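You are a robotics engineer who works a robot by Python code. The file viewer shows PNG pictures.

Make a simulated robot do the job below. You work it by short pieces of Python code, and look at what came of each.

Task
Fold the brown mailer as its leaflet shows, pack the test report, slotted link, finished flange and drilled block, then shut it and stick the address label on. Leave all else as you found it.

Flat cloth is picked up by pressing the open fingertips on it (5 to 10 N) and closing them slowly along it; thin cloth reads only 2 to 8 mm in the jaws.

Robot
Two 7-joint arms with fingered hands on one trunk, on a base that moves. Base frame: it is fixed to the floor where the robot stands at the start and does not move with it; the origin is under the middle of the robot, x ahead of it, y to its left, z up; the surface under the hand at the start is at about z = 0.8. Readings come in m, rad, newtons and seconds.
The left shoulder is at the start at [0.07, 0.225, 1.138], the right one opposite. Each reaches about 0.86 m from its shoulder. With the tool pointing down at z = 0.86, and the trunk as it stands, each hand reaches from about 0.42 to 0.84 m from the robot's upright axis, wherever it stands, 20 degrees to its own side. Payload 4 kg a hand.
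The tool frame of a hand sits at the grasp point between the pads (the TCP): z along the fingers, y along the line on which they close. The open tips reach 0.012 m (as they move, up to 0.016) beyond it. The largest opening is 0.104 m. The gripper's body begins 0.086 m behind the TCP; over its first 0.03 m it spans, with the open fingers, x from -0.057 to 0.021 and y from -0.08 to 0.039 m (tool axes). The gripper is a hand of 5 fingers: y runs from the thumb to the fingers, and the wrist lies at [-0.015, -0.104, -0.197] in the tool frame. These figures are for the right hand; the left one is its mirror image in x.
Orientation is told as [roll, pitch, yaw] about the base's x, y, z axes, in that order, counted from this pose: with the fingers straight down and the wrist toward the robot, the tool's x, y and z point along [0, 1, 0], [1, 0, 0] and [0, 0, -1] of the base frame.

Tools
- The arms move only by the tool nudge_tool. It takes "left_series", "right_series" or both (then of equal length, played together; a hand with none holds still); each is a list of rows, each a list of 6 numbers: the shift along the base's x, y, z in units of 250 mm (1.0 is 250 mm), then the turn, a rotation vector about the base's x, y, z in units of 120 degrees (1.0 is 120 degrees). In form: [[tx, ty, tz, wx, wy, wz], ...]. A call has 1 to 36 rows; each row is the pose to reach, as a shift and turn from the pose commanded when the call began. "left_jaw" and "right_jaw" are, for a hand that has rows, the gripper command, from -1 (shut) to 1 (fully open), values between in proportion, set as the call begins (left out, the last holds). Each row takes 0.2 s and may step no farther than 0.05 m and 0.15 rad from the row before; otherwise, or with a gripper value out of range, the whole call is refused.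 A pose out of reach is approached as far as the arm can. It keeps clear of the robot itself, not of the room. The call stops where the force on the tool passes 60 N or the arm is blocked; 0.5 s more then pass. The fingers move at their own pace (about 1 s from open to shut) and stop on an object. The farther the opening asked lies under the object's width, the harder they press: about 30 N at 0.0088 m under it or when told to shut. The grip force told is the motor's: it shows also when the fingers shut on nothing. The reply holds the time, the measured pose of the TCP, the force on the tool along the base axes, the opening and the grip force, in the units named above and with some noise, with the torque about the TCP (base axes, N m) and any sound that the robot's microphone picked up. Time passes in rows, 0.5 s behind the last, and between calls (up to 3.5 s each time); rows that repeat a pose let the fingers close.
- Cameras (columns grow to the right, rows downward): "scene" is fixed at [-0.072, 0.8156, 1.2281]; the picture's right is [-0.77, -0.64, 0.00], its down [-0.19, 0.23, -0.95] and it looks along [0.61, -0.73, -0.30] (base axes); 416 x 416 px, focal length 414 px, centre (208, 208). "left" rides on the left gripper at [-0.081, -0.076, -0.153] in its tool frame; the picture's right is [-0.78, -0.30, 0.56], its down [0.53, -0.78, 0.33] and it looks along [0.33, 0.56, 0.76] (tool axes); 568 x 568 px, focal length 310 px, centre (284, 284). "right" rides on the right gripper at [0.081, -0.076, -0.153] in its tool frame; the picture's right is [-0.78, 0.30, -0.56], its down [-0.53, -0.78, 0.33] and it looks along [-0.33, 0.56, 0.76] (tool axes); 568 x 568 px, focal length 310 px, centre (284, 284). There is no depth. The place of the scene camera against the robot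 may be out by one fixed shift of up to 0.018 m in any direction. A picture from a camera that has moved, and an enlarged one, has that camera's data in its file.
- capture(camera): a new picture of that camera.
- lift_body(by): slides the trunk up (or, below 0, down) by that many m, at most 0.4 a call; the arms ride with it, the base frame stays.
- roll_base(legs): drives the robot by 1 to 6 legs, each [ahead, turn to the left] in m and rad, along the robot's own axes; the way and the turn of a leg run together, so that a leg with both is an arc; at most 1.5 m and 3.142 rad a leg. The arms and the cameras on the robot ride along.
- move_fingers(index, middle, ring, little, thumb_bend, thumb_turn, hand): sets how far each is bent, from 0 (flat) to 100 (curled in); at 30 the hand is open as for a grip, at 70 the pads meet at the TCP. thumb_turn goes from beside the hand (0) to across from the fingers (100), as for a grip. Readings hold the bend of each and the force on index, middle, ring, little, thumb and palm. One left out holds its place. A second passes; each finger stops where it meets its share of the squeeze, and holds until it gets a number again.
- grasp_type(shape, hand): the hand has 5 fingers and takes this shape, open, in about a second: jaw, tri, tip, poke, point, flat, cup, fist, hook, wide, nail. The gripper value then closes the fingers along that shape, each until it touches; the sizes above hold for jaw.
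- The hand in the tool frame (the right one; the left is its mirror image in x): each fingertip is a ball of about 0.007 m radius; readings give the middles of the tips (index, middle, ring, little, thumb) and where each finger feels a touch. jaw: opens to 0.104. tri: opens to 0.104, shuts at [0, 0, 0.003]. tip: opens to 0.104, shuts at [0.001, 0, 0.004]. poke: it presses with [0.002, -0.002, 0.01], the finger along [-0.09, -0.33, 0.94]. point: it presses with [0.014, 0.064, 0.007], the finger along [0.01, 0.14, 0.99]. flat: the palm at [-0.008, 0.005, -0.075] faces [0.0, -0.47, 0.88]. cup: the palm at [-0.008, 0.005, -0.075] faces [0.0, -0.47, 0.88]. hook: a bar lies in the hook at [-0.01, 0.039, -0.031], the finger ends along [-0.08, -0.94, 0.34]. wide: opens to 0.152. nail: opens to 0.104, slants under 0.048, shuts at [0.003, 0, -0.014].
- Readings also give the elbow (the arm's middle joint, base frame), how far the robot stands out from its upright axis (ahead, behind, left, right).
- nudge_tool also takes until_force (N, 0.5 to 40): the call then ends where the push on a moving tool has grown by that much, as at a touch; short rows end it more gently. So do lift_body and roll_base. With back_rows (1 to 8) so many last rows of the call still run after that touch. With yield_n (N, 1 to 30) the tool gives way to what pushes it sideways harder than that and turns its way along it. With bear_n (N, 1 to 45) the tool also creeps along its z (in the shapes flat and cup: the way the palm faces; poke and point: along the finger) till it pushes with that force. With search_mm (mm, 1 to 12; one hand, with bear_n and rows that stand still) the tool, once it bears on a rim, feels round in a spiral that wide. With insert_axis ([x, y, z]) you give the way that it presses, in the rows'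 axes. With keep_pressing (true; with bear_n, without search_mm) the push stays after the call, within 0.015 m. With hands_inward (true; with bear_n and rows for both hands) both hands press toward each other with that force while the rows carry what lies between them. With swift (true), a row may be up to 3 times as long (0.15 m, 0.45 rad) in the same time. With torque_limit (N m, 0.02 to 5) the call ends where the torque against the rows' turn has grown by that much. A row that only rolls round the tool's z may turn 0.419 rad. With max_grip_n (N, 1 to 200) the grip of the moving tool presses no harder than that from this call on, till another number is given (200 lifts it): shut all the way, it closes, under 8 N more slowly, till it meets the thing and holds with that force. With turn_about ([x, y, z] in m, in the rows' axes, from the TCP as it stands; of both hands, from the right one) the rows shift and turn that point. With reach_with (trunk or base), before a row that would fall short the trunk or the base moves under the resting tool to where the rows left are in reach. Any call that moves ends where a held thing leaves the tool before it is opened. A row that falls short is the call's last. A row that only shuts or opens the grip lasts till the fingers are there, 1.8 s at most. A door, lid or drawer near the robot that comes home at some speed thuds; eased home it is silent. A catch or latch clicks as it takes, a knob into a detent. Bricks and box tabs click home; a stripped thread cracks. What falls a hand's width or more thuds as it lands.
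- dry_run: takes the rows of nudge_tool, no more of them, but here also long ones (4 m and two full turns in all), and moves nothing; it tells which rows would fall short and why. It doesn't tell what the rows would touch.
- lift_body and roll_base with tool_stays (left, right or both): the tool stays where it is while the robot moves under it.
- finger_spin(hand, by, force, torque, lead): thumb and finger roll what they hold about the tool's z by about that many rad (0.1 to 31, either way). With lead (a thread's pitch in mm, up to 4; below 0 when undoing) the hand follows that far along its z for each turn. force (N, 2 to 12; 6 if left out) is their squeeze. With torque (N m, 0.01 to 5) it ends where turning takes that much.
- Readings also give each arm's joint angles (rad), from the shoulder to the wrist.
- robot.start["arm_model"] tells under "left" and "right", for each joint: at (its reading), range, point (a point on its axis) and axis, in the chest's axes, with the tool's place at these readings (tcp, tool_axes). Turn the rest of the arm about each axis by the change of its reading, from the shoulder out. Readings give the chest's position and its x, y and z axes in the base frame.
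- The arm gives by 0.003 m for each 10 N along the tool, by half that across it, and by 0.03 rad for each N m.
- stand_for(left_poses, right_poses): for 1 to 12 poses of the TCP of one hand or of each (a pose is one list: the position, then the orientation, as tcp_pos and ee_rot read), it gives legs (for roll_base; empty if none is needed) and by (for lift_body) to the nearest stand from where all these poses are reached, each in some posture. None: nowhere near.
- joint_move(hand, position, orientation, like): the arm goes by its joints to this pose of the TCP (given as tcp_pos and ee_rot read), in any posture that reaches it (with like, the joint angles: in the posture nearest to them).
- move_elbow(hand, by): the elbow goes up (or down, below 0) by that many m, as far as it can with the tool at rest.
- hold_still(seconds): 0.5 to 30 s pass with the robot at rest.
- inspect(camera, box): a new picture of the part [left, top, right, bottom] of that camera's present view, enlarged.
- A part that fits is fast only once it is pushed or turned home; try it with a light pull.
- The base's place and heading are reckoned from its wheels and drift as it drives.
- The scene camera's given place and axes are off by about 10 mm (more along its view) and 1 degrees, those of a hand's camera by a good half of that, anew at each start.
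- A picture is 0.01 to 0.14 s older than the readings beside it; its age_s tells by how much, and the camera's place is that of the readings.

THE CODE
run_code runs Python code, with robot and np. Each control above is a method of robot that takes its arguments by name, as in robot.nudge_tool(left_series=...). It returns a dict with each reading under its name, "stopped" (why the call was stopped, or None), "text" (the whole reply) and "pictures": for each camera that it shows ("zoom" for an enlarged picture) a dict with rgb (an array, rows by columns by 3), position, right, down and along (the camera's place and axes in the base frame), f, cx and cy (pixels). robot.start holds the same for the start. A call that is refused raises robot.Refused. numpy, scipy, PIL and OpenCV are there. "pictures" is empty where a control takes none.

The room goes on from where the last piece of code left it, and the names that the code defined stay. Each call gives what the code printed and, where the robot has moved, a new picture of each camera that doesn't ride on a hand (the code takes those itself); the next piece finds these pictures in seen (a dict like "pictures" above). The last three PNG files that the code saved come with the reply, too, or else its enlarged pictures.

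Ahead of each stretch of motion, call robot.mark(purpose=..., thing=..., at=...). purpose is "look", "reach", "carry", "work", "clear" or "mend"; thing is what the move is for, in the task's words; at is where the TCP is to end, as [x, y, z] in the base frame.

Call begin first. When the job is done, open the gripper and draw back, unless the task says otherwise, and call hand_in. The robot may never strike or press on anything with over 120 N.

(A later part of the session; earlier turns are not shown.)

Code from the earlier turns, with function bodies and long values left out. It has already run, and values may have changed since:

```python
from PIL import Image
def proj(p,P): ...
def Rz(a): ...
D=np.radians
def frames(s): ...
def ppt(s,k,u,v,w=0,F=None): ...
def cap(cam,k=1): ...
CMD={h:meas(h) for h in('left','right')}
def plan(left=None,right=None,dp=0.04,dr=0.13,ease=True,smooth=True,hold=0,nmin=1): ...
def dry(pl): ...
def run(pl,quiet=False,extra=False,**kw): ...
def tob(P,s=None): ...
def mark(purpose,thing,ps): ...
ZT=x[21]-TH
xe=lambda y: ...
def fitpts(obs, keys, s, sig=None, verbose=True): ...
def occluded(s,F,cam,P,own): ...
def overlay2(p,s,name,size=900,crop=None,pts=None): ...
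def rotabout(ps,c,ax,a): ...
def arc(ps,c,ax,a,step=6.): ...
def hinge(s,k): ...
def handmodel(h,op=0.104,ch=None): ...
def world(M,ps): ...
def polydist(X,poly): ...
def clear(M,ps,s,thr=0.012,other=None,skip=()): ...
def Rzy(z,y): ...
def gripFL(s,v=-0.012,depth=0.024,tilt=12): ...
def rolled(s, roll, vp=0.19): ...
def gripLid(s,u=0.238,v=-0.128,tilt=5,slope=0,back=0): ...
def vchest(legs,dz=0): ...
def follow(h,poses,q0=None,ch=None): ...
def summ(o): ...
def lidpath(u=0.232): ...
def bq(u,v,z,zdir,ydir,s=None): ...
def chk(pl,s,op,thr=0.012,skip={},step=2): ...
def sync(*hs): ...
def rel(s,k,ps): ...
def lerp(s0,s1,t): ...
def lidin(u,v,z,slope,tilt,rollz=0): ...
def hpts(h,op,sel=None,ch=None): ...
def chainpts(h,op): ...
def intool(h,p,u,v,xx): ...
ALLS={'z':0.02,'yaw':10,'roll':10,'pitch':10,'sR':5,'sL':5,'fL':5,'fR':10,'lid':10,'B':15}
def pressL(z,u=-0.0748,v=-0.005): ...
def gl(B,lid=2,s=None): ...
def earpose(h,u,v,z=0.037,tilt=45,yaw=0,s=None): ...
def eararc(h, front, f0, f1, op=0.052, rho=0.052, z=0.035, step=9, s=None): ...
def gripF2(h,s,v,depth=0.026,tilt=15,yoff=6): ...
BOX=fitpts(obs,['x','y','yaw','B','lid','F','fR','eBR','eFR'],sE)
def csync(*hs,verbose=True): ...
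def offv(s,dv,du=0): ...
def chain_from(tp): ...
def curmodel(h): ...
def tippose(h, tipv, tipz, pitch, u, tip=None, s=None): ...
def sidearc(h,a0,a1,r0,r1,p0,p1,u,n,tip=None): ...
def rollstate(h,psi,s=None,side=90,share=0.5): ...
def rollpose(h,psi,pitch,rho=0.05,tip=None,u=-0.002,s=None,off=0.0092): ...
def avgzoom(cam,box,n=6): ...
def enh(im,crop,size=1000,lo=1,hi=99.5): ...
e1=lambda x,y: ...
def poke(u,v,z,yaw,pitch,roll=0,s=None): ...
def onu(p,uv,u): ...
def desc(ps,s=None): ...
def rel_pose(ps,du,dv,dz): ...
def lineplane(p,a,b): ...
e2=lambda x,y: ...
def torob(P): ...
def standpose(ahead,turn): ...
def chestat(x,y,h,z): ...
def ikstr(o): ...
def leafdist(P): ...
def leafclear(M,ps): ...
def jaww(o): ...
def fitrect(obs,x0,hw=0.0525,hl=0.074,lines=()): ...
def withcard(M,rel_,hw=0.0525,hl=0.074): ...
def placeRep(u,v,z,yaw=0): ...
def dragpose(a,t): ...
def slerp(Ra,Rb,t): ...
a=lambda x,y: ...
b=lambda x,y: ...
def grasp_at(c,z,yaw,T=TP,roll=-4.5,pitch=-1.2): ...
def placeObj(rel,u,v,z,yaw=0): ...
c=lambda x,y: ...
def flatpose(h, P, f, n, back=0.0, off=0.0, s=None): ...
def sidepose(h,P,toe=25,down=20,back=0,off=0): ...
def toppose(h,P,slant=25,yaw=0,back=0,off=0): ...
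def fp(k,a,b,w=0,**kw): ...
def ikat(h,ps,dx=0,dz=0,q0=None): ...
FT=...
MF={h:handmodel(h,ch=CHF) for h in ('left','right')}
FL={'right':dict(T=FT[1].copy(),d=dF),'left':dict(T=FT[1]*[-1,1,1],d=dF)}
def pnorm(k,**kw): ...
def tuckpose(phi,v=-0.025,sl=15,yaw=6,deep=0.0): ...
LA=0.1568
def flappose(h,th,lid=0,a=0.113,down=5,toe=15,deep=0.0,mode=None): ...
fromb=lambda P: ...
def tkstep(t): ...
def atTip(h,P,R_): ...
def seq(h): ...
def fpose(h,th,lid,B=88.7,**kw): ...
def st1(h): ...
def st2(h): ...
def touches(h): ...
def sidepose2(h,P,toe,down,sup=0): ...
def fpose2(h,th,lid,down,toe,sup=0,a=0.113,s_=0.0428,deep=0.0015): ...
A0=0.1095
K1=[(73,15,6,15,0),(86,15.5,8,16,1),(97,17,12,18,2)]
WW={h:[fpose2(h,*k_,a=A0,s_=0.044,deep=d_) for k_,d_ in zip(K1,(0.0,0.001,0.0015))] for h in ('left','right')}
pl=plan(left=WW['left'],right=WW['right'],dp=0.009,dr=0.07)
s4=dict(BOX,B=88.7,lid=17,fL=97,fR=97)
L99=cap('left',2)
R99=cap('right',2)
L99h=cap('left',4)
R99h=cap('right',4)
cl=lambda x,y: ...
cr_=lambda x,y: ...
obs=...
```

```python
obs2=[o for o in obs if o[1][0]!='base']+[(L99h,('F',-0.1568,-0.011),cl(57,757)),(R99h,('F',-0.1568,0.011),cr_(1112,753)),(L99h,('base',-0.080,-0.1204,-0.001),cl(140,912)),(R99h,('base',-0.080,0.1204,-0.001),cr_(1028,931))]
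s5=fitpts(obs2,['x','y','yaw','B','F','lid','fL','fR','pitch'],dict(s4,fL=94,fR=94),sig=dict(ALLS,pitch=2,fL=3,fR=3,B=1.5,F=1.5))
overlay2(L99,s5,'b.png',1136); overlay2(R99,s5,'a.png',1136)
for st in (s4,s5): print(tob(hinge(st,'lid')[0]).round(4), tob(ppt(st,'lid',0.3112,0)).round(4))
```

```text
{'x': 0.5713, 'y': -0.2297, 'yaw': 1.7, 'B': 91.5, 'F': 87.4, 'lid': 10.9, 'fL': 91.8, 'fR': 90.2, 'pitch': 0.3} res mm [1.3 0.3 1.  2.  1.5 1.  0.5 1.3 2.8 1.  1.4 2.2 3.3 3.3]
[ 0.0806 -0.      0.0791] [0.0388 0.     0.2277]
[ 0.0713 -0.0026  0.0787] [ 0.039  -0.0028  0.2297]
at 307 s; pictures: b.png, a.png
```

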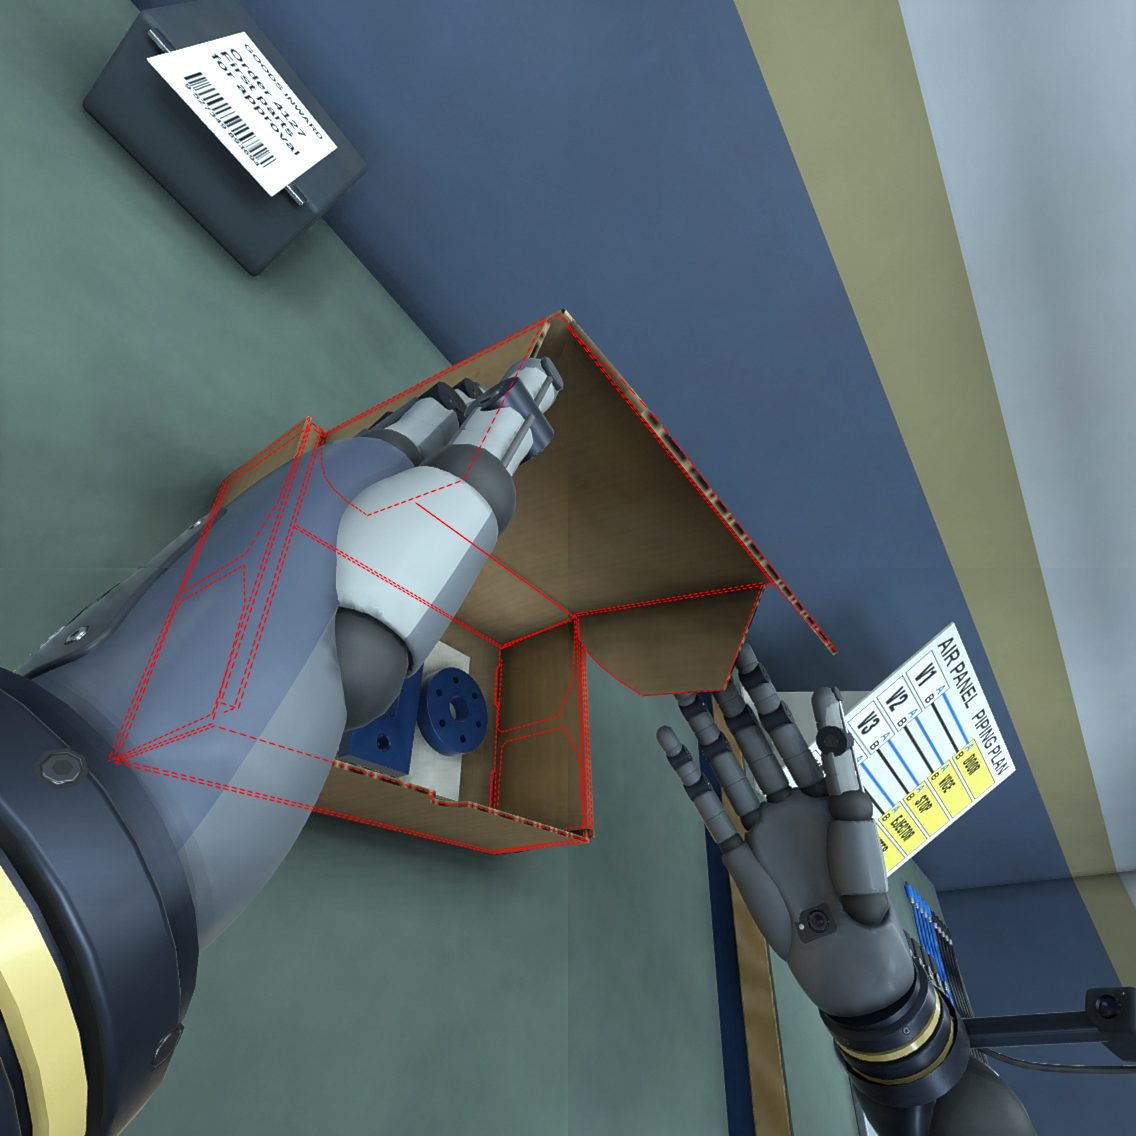

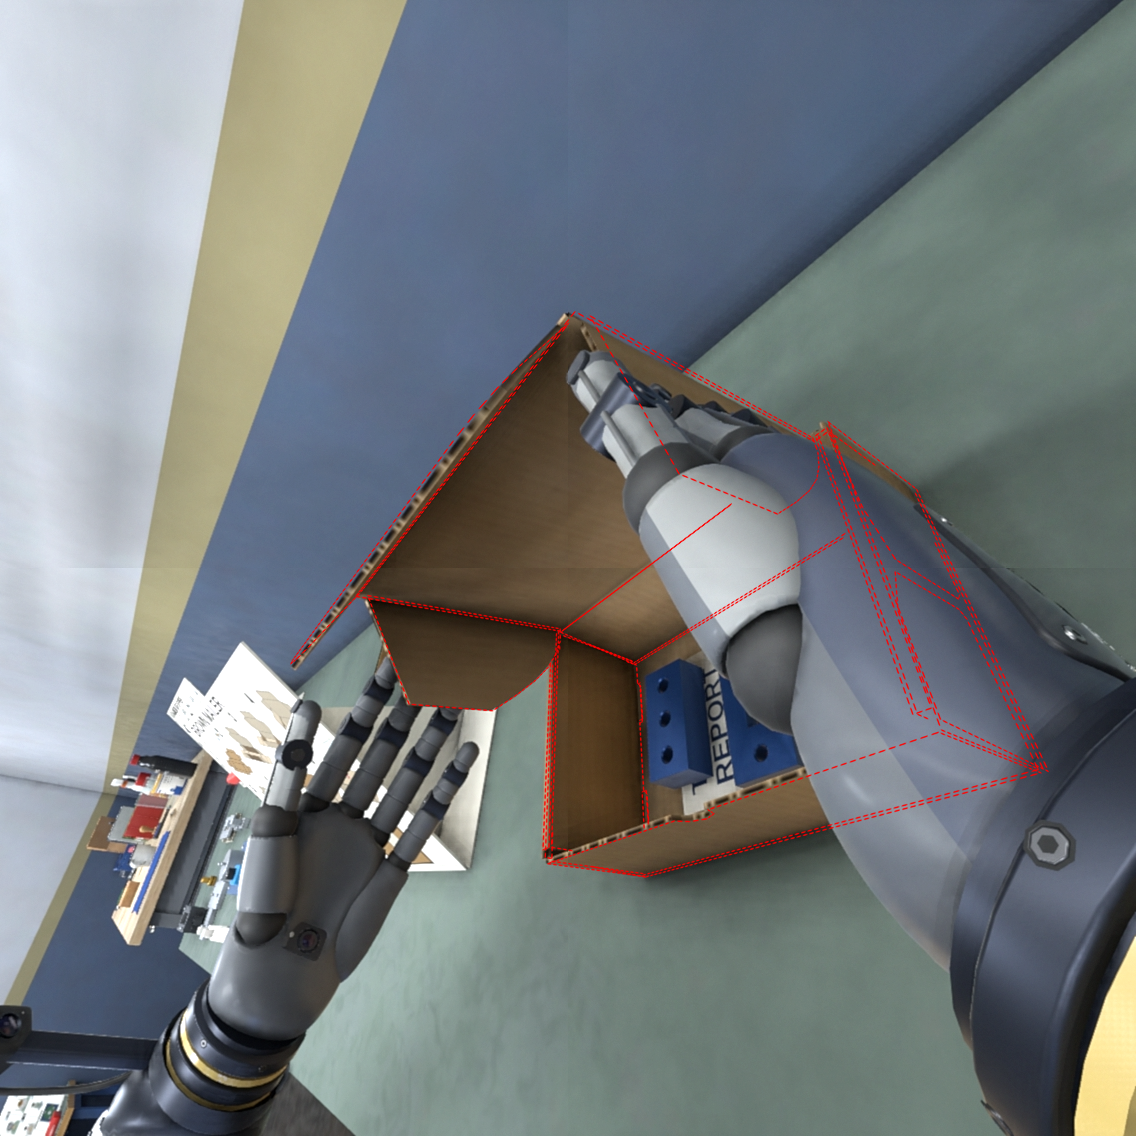

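```python
BOX.update(x=0.5718,y=-0.2278,yaw=1.5,B=90.3,F=87.4,lid=12.3,fL=93,fR=93); Rb=Rz(D(BOX['yaw'])); O=np.array([BOX['x'],BOX['y'],ZT])
Hh=tob(hinge(BOX,'lid')[0]); print(Hh)
cur={h:tob(CMD[h][0]+CMD[h][1]@FL[h]['T']) for h in ('left','right')}; print(cur)
def ph2(h,dl,down,toe,sup,vv,dr_=0.0):
    sg=1 if h=='left' else -1; q=cur[h]-Hh; rho=np.hypot(q[0],q[2])-dr_; an=np.arctan2(-q[0],q[2])+D(dl)
    return sidepose2(h,np.array([Hh[0]-rho*np.sin(an),sg*vv,Hh[2]+rho*np.cos(an)]),toe,down,sup)
K2=[(3,14,18.5,2.5,0.1115,0.0005),(12,20,20,4,0.1110,0.001),(23,29,22,5,0.1106,0.0012),(33,39,22,5,0.1103,0.0012),(43,49,22,5,0.110,0.0012)]
WW={h:[ph2(h,*k_) for k_ in K2] for h in ('left','right')}
pl=plan(left=WW['left'],right=WW['right'],dp=0.011,dr=0.06); n=len(pl['left'])
SS=[dict(BOX,lid=12.3+43*(i+1)/n,fL=98,fR=98) for i in range(n)]
chk(pl,SS,MF,0.012,skip={'left':('fL','lid'),'right':('fR','lid')},step=1); dry(pl)
```

```text
[0.0784 0.     0.0791]
{'left': array([0.0137, 0.1152, 0.1724]), 'right': array([ 0.0128, -0.1128,  0.1724])}
   left 11 sL:ringtip 12, pL:ringtip 9, iL:ringtip 9
   left 12 sL:ringtip 10, pL:ringtip 7, iL:ringtip 7
left 13 rows ('margin 0.33 err 0.0000 step 0.14', array([ 0.35,  0.89, -1.17,  2.09,  2.15,  0.3 ,  0.33]), array([ 1.4 ,  0.86, -2.24,  2.14,  2.5 ,  0.38,  1.04]))
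   right 11 sR:ringtip 11, pR:ringtip 8, iR:ringtip 8
   right 12 sR:ringtip 10, pR:ringtip 7, iR:ringtip 7
right 13 rows ('margin 0.33 err 0.0000 step 0.19', array([-0.29,  0.94, -0.44,  2.12,  0.39,  0.06,  2.02]), array([-0.16,  1.04, -0.41,  2.16,  1.29, -0.44,  1.78]))
every row is in reach
left fingertips at the last pose, as now bent (base frame): [[0.548, -0.114, 0.925], [0.539, -0.117, 0.903], [0.515, -0.119, 0.897], [0.482, -0.114, 0.903], [0.542, -0.093, 0.975]]
right fingertips at the last pose, as now bent (base frame): [[0.554, -0.342, 0.926], [0.545, -0.34, 0.903], [0.52, -0.34, 0.896], [0.488, -0.349, 0.9], [0.55, -0.364, 0.975]]
at 307 s; pictures: scene
```

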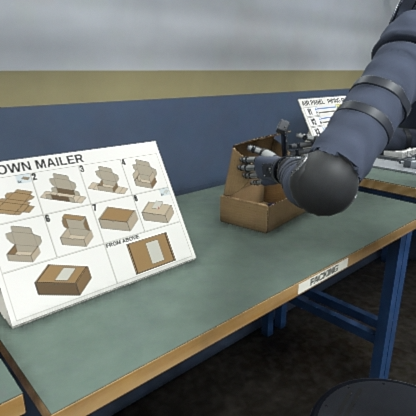

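```python
mark('work','mailer lid',pl['right'][-1])
pa=plan(left=WW['left'][:3],right=WW['right'][:3],dp=0.011,dr=0.06)
r=run(pa,extra=True)
s4=dict(BOX,lid=35.3,fL=97,fR=97)
L100=cap('left',2); R100=cap('right',2); overlay2(L100,s4,'b.png',1136); overlay2(R100,s4,'a.png',1136)
print(touches('left'),touches('right'))
```

```text
err left [ 1.1  0.  -0.8] 0.6
  err right [-0.2  0.4 -0.9] 0.5
t 308.8 stopped: None
  left p [ 0.4724 -0.1494  1.0033] rpy [-90.8  31.2   7.8] F [-0.1, 0.0, -0.3] T [-0.02, 0.01, -0.02] op 0.0 g 0.1 ff [0.1, 0.1, 0.1, 0.0, 0.0, 0.1]
    q [0.536, 0.99, -1.344, 2.154, 2.646, 0.267, 0.197] elbow [0.2066, 0.2964, 1.1293] bend [0.0, 0.0, 1.0, 2.0, 70.0, 0.0] 
    tips [[-0.011, 0.0966, -0.0241], [0.0111, 0.1064, -0.0191], [0.0334, 0.0971, -0.024], [0.0545, 0.0738, -0.0323], [-0.0406, 0.0561, -0.0466]]
  right p [ 0.4745 -0.3109  1.0028] rpy [90.8 31.1 -5.6] F [-0.2, 0.2, 0.3] T [-0.03, -0.01, -0.03] op 0.0 g 0.0 ff [0.1, 0.0, 0.1, 0.0, 0.0, 0.1]
    q [-0.201, 1.124, -0.559, 2.182, 0.361, -0.024, 2.403] elbow [0.1634, -0.7183, 1.1439] bend [0.0, 1.0, 0.0, 0.0, 32.0, 0.0] 
    tips [[0.0119, 0.0981, -0.026], [-0.0111, 0.1058, -0.019], [-0.0333, 0.0967, -0.0242], [-0.055, 0.0749, -0.036], [0.0414, 0.0562, -0.047]]
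   left joints allow a turn about the tool's z of : [0.349, -2.793]
   right joints allow a turn about the tool's z of : [0.349, -6.283]
  >> ["left joints allow a turn about the tool's z of: [0.349, -2.793]", "right joints allow a turn about the tool's z of: [0.349, -6.283]"]
{} {}
at 309 s; pictures: scene, b.png, a.png
```

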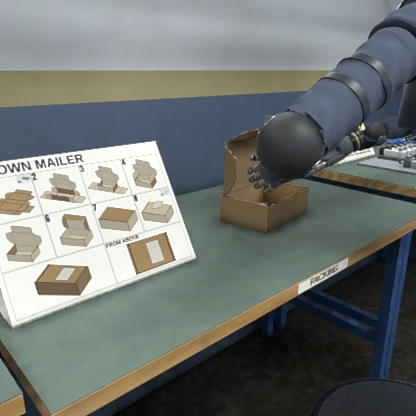

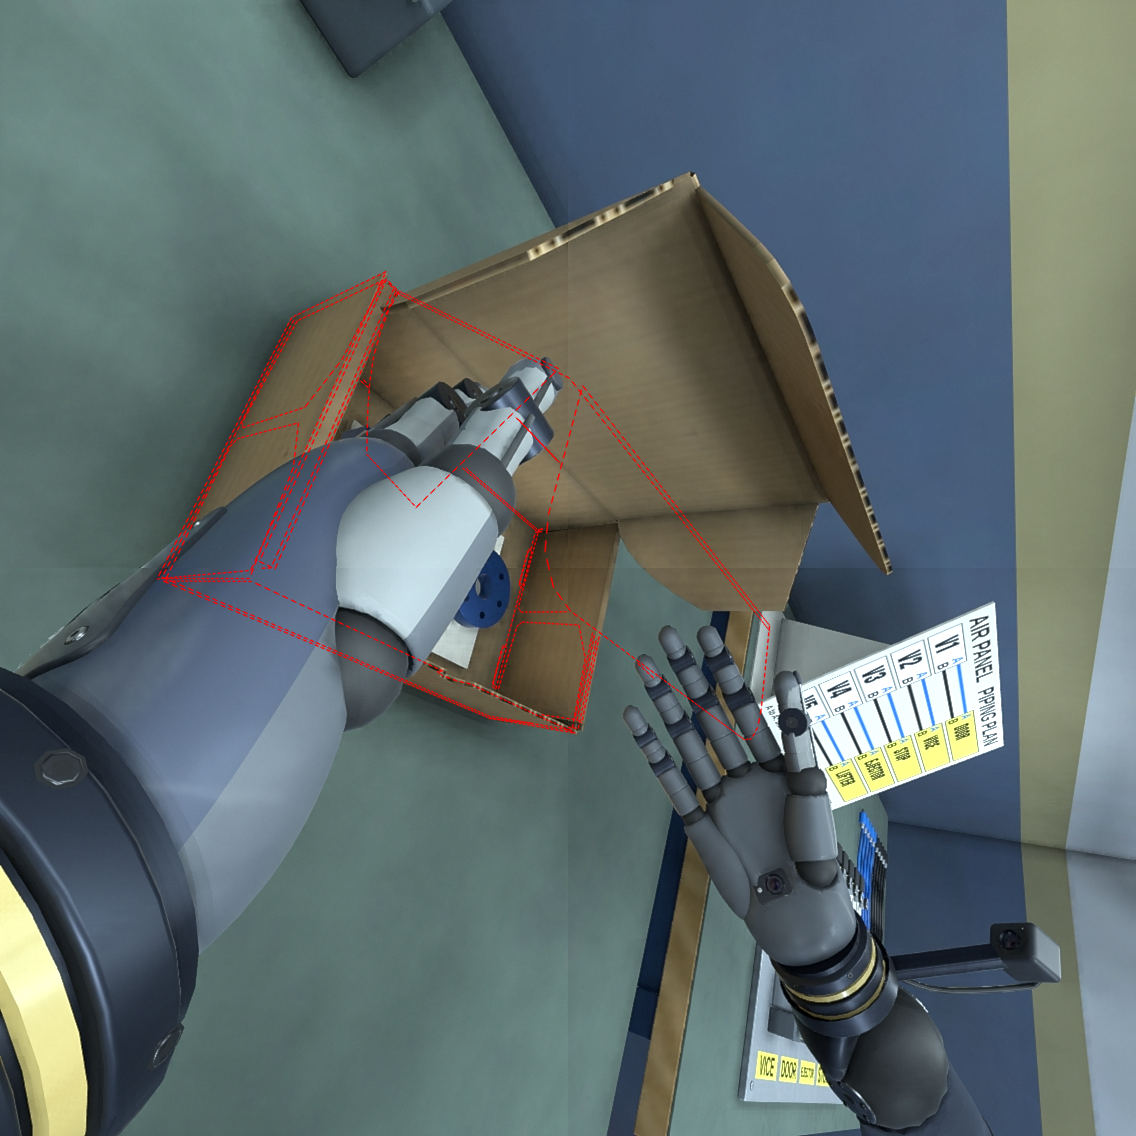

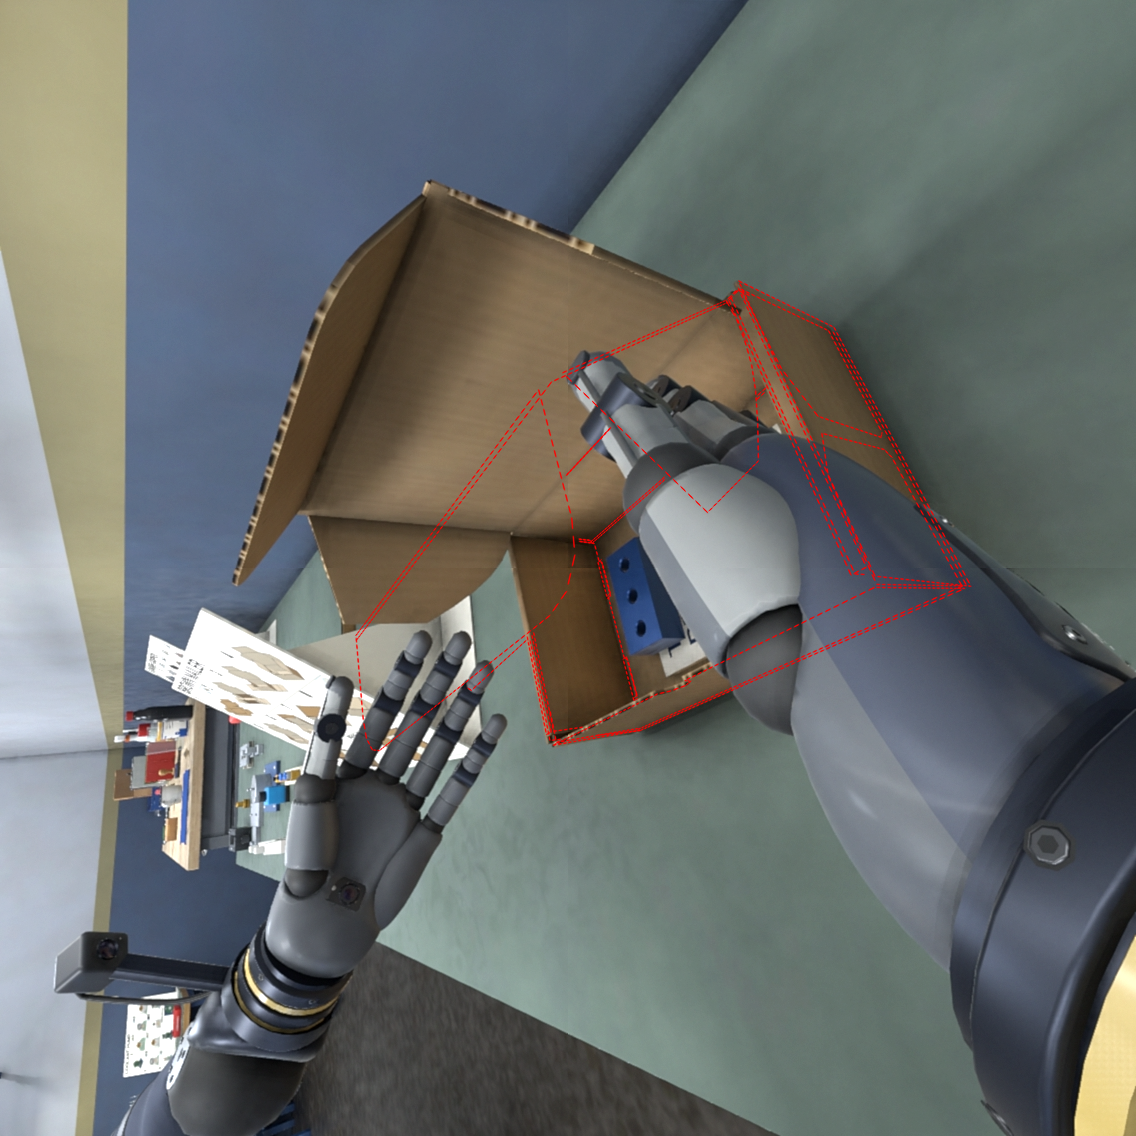

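```python
def zoomat(cam,P,w=40,n=2):
    p=cap(cam); u,v=proj(p,P); b=[int(u-w/2),int(v-w/2),int(u+w/2),int(v+w/2)]; return avgzoom(cam,b,n)
ims=[enh(L99h['rgb'],(540,740,780,980),600),enh(R99h['rgb'],(1520,760,1760,1000),600),enh(L99h['rgb'],(1070,1150,1250,1330),600),enh(R99h['rgb'],(1030,1180,1210,1360),600)]
im=Image.new('RGB',(1200,1200))
for i,a_ in enumerate(ims): im.paste(a_,((i%2)*600,(i//2)*600))
im.save('a.png')
Z=[zoomat('left',ppt(BOX,'B',0.1568,0.113),70),zoomat('right',ppt(BOX,'B',0.1568,-0.113),70),zoomat('left',ppt(BOX,'B',0.1568,-0.113),60),zoomat('right',ppt(BOX,'B',0.1568,0.113),60)]
im=Image.new('RGB',(1200,1200))
for i,z in enumerate(Z): im.paste(enh(z['rgb'],(0,0,z['rgb'].shape[1],z['rgb'].shape[0]),600),((i%2)*600,(i//2)*600))
im.save('b.png')
```

```text
at 309 s; pictures: a.png, b.png
```

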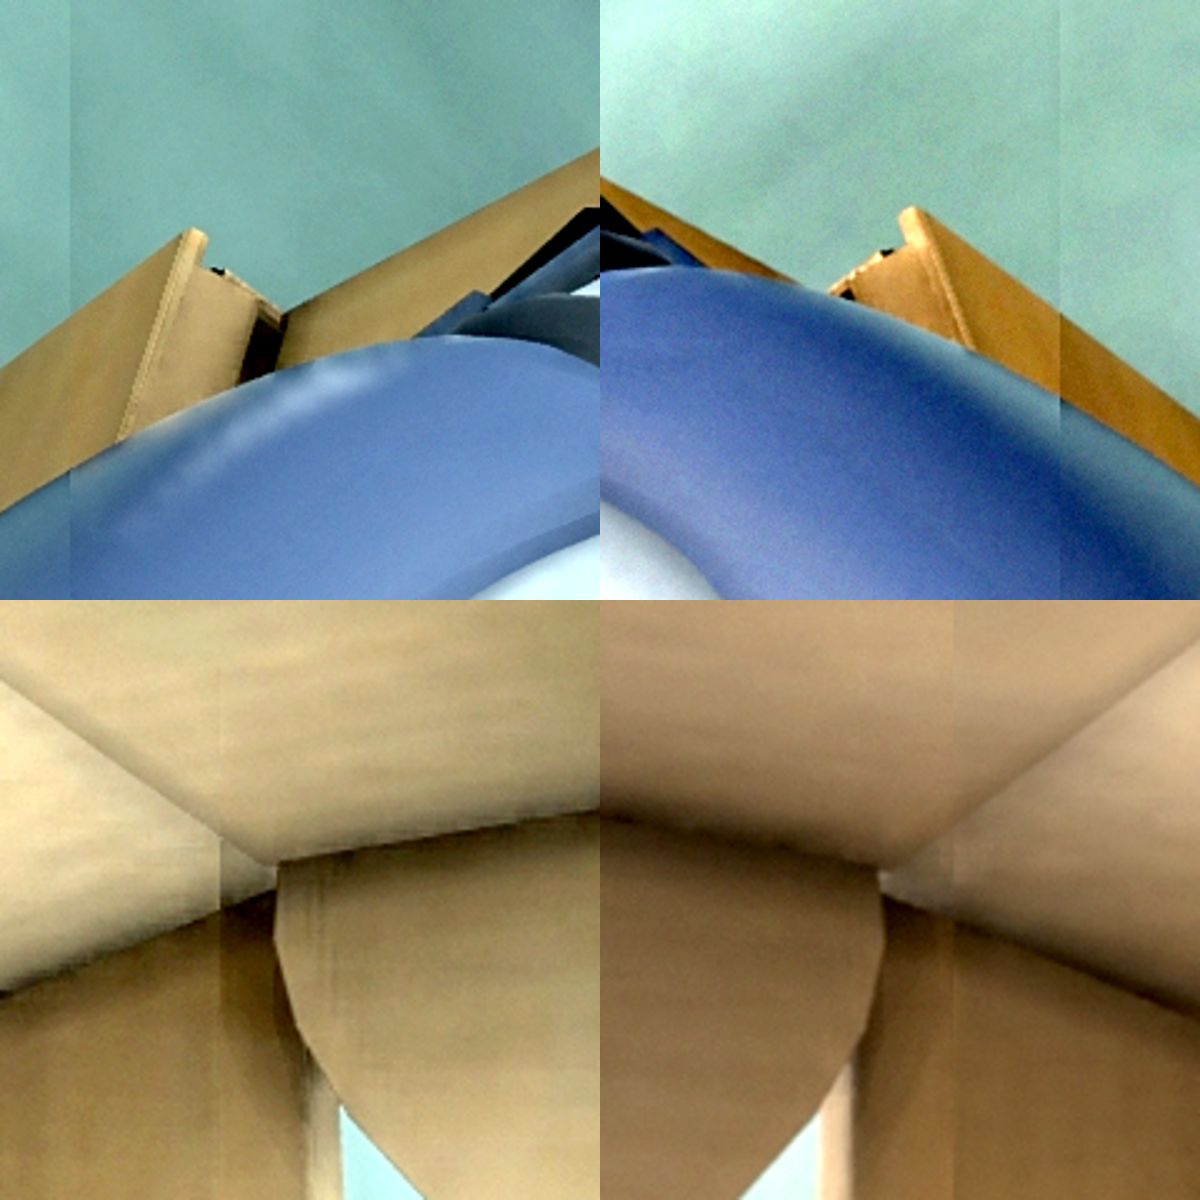

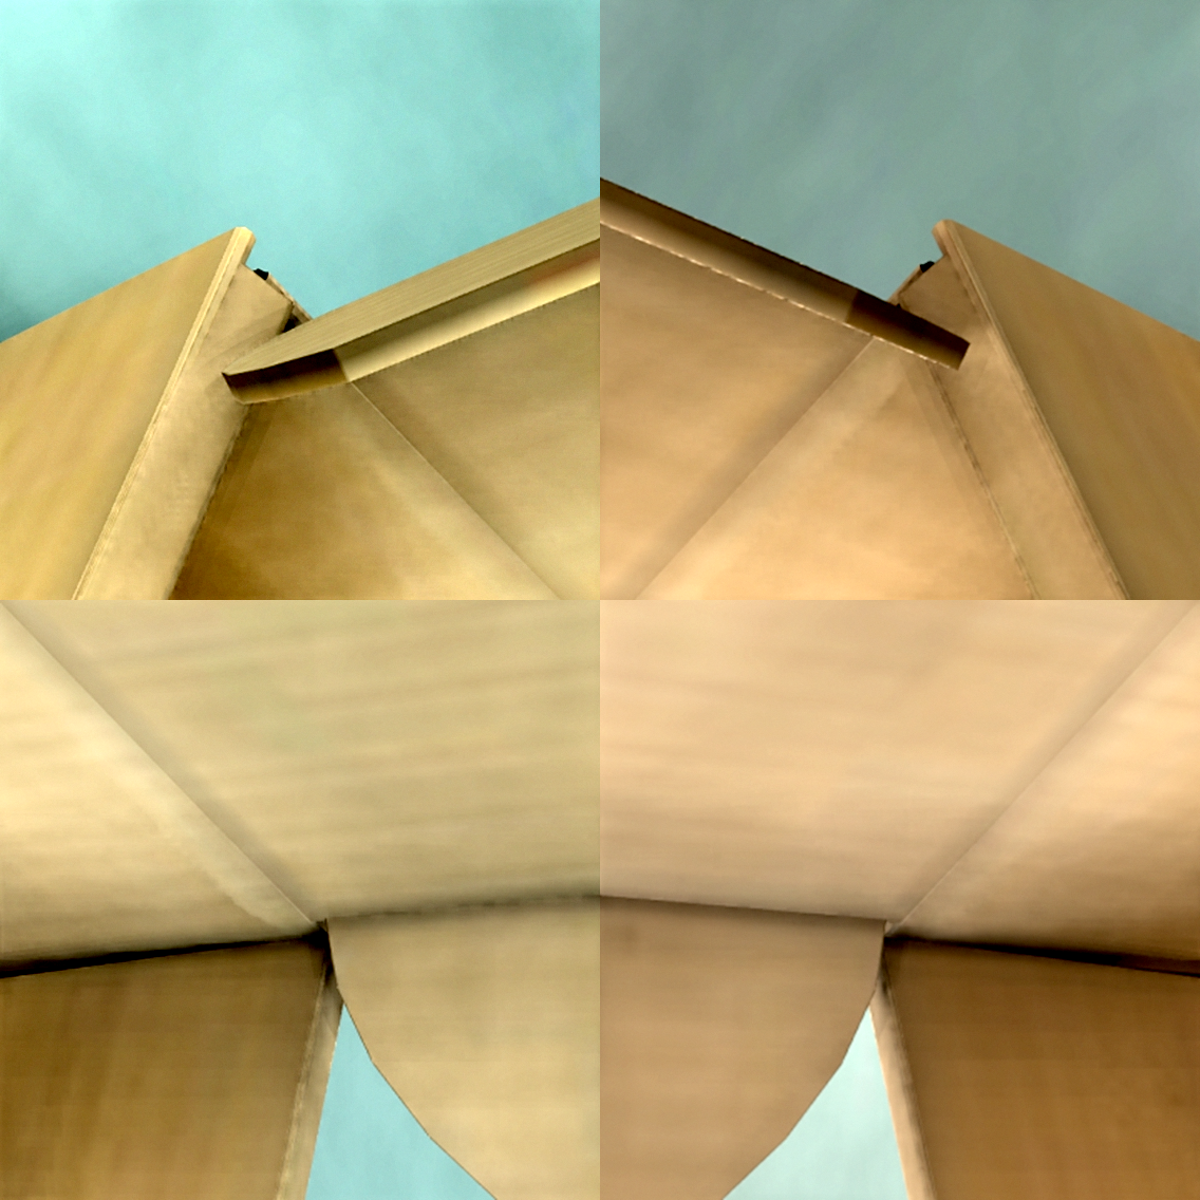

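```python
obs=[(L100,('lid',0.3115,0.1100,0),(694,176)),(L100,('fL',0.2807,0.1807),(531,254)),(L100,('fR',0.2254,-0.1809),(702,611)),(L100,('fR',0.2807,-0.1807),(786,612)),(L100,('fR',0.3047,-0.1124),(819,505)),(L100,('F',-0.1568,-0.1204),(578,731)),(L100,('B',0.1568,-0.114),(617,521)),
(R100,('lid',0.3115,-0.1100,0),(429,183)),(R100,('fR',0.2807,-0.1807),(594,249)),(R100,('fL',0.2254,0.1809),(428,623)),(R100,('fL',0.2807,0.1807),(343,624)),(R100,('fL',0.3047,0.1124),(308,516)),(R100,('F',-0.1568,0.1204),(552,745)),(R100,('B',0.1568,0.114),(513,534))]
s6=fitpts(obs,['x','y','yaw','B','lid','fL','fR'],dict(BOX,lid=4,B=88,fL=65,fR=65),sig=ALLS)
overlay2(L100,s6,'b.png',1136); overlay2(R100,s6,'a.png',1136)
```

```text
{'x': 0.5714, 'y': -0.228, 'yaw': 1.8, 'B': 92.4, 'lid': -1.4, 'fL': 63.7, 'fR': 62.0} res mm [1.2 1.1 0.3 1.9 2.2 1.3 2.7 0.8 0.2 0.9 0.9 2.  1.  2. ]
at 309 s; pictures: b.png, a.png
```

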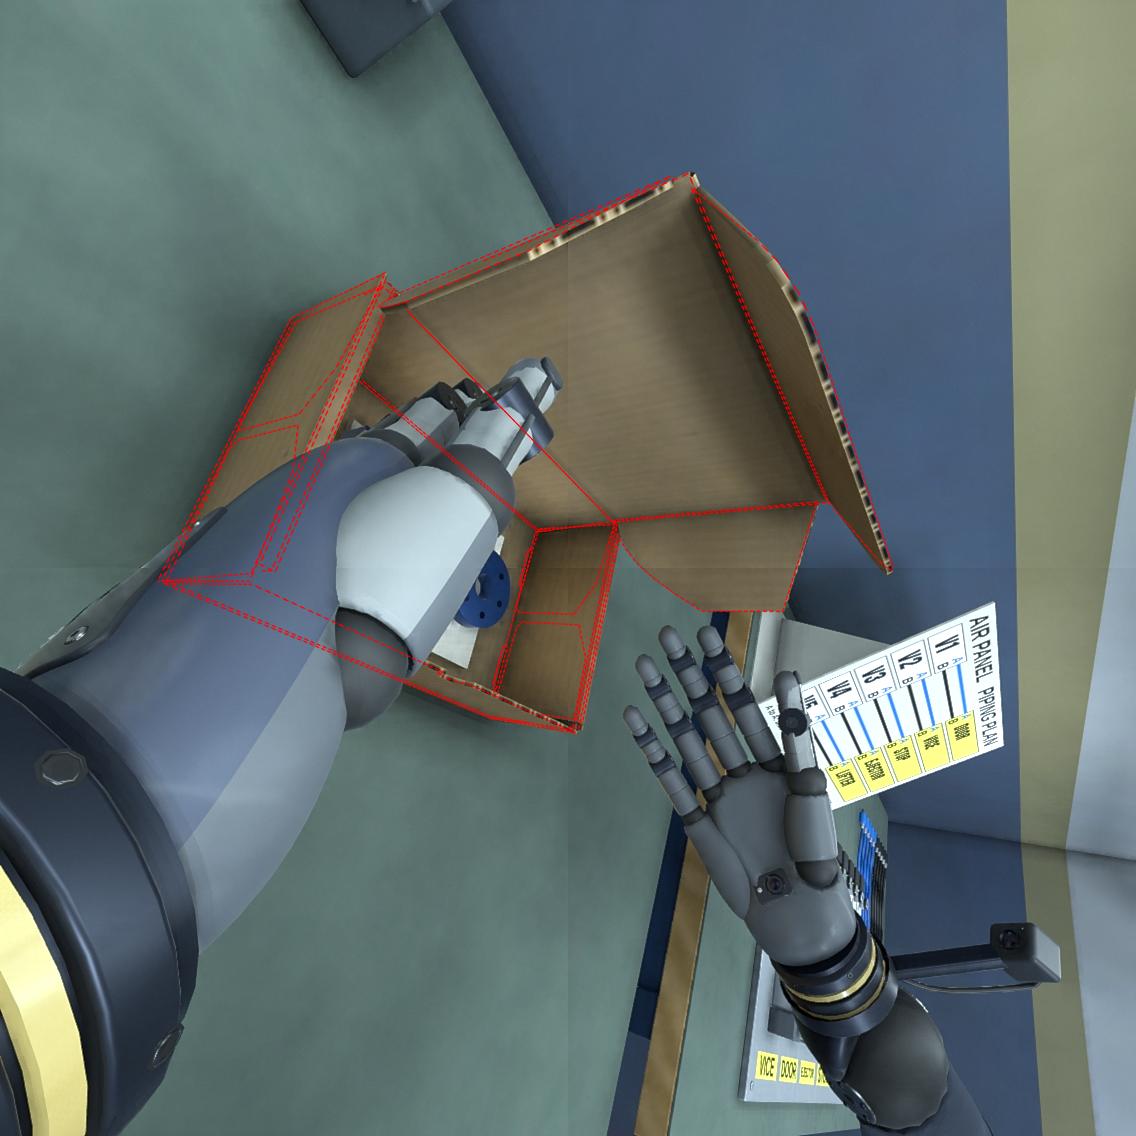

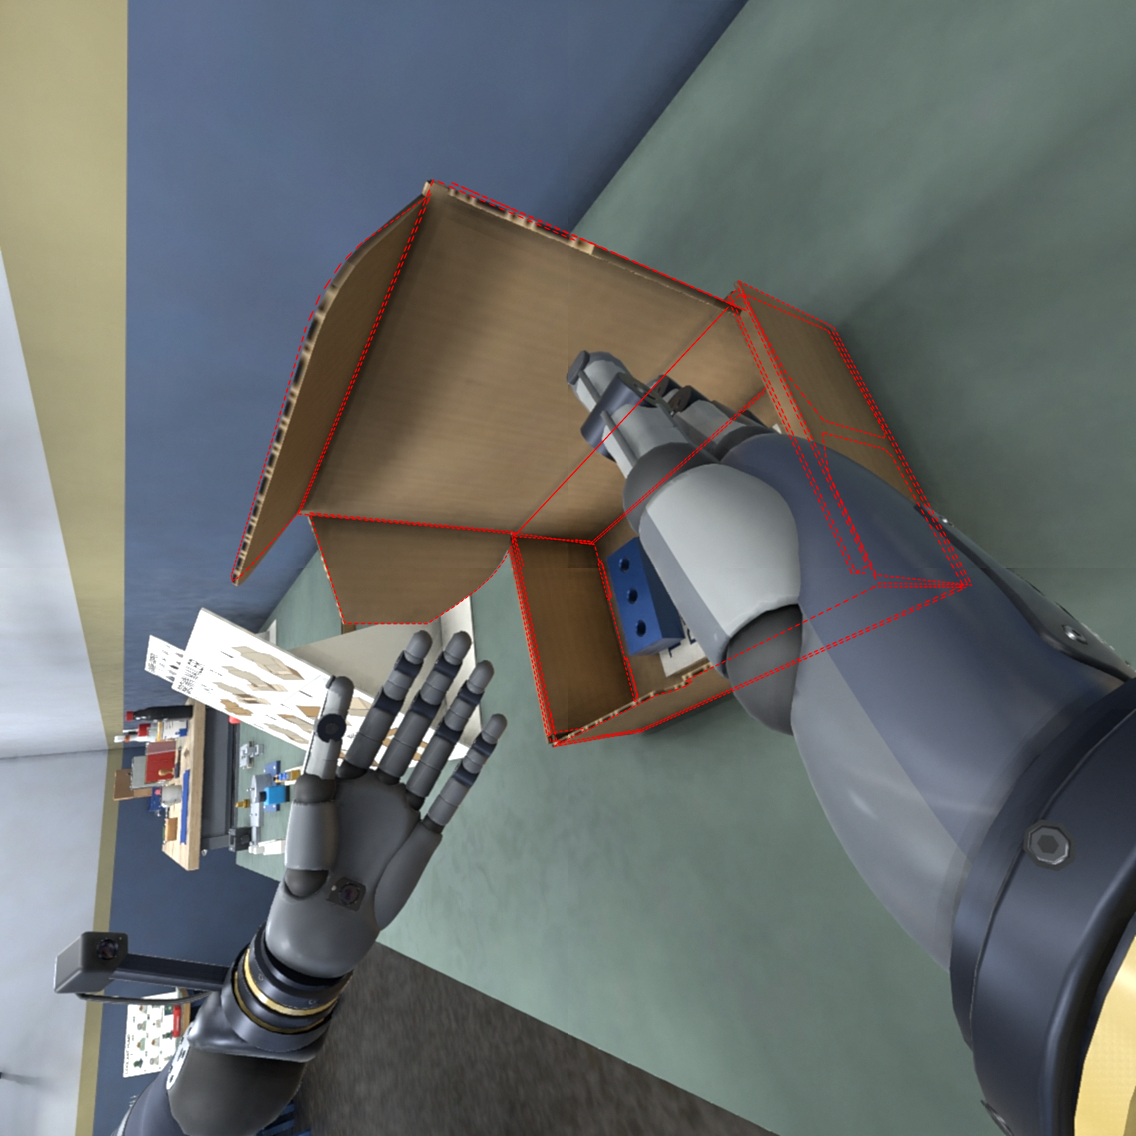

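```python
BOX.update(x=0.5715,y=-0.228,yaw=1.7,B=90.5,lid=0.3,fL=63.5,fR=62.5); Rb=Rz(D(BOX['yaw'])); O=np.array([BOX['x'],BOX['y'],ZT]); Hh=tob(hinge(BOX,'lid')[0])
def rp(h):
    sg=1 if h=='left' else -1; P=lambda u,v,z,toe=28:sidepose2(h,np.array([u,sg*v,z]),toe,30,4)
    return [P(-0.012,0.143,0.165,25),P(0.022,0.158,0.193),P(0.054,0.138,0.202),P(0.053,0.124,0.202),P(0.049,0.1115,0.2015)]
pl=plan(left=rp('left'),right=rp('right'),dp=0.016,dr=0.08)
print(Hh,fp('fL',LA+0.124,0.1124+0.022,-0.0085)); chk(pl,BOX,MF,0.008,step=1); print([float(leafclear(MF['left'],p_)[1]) for p_ in pl['left']][::3]); dry(pl)
```

```text
[ 0.0781 -0.      0.0791] [0.0606 0.1298 0.2028]
   left 5 fL:midtip 6
   left 7 fL:ringtip 5
   left 8 fL:ringtip 2
   left 9 fL:ring2 -9
   left 10 fL:mid1 -7
   left 11 fL:mid1 -3
left 12 rows ('margin 0.34 err 0.0000 step 0.41', array([ 0.73,  1.02, -1.56,  2.16,  2.37,  0.31,  0.55]), array([ 0.43,  0.88, -0.86,  2.05,  1.25, -0.34,  1.68]))
   right 5 fR:midtip 5
   right 7 fR:ringtip 4
   right 8 fR:ringtip 1
   right 9 fR:ring2 -9
   right 10 fR:mid1 -6
   right 11 fR:mid1 -2
right 12 rows ('margin 0.34 err 0.0000 step 0.24', array([-0.17,  1.18, -0.6 ,  2.17,  0.69,  0.03,  2.12]), array([ 1.18,  1.31, -1.82,  2.07,  0.88,  0.22,  2.3 ]))
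[0.227, 0.201, 0.176, 0.184]
every row is in reach
left fingertips at the last pose, as now bent (base frame): [[0.62, -0.11, 1.026], [0.617, -0.116, 1.002], [0.598, -0.113, 0.988], [0.565, -0.106, 0.982], [0.6, -0.086, 1.071]]
right fingertips at the last pose, as now bent (base frame): [[0.63, -0.345, 1.026], [0.624, -0.337, 1.002], [0.605, -0.341, 0.988], [0.575, -0.353, 0.98], [0.61, -0.368, 1.071]]
at 309 s; pictures: scene
```

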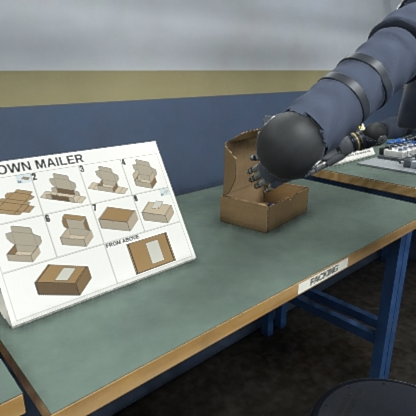

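```python
mark('mend','mailer lid flaps',pl['right'][-1])
r=run(pl,extra=True)
s4=dict(BOX,lid=3,fL=94,fR=94)
L101=cap('left',2); R101=cap('right',2); overlay2(L101,s4,'b.png',1136); overlay2(R101,s4,'a.png',1136)
print(touches('left'),touches('right'))
```

```text
err left [ 0.3  1.2 -0.5] 1.4
  err right [ 1.6 -1.1 -0.8] 1.4
t 311.7 stopped: None
  left p [ 0.5344 -0.1353  1.0678] rpy [-92.2  31.7   2.5] F [-0.6, 4.4, 1.1] T [0.26, -0.08, 0.37] op 0.0 g 0.1 ff [0.0, 3.9, 0.0, 0.1, 0.1, 0.1]
    q [1.079, 1.014, -1.655, 2.065, 2.578, 0.112, 0.592] elbow [0.2663, 0.3055, 1.2046] bend [0.0, 0.0, 1.0, 3.0, 70.0, 0.0] 
    tips [[-0.011, 0.0966, -0.0241], [0.0092, 0.1089, -0.0233], [0.0334, 0.0971, -0.024], [0.0536, 0.073, -0.0324], [-0.0406, 0.0561, -0.0466]]
  right p [ 0.5412 -0.3227  1.0675] rpy [92.8 31.7  0.5] F [0.3, -2.5, -0.4] T [-0.16, -0.07, -0.19] op 0.0 g 0.1 ff [0.0, 2.4, 0.1, 0.0, 0.0, 0.1]
    q [0.67, 1.309, -1.243, 2.082, 0.187, 0.113, 2.93] elbow [0.2508, -0.7339, 1.2192] bend [0.0, 0.0, 0.0, 0.0, 32.0, 0.0] 
    tips [[0.0119, 0.0981, -0.026], [-0.0094, 0.1082, -0.0224], [-0.0333, 0.098, -0.0241], [-0.055, 0.0749, -0.036], [0.0414, 0.0562, -0.047]]
   left_touch : [None, [0.0095, 0.1098, -0.0184], None, None, None]
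   right_touch : [None, [-0.0104, 0.1081, -0.0162], None, None, None]
   left joints allow a turn about the tool's z of : [3.665, -2.618]
   right joints allow a turn about the tool's z of : [0.0, -6.283]
  >> ["left joints allow a turn about the tool's z of: [3.665, -2.618]", "right joints allow a turn about the tool's z of: [0.0, -6.283]"]
{'mid': [0.0534, 0.113, 0.2015]} {'mid': [0.0527, -0.1113, 0.2013]}
at 313 s; pictures: scene, b.png, a.png
```

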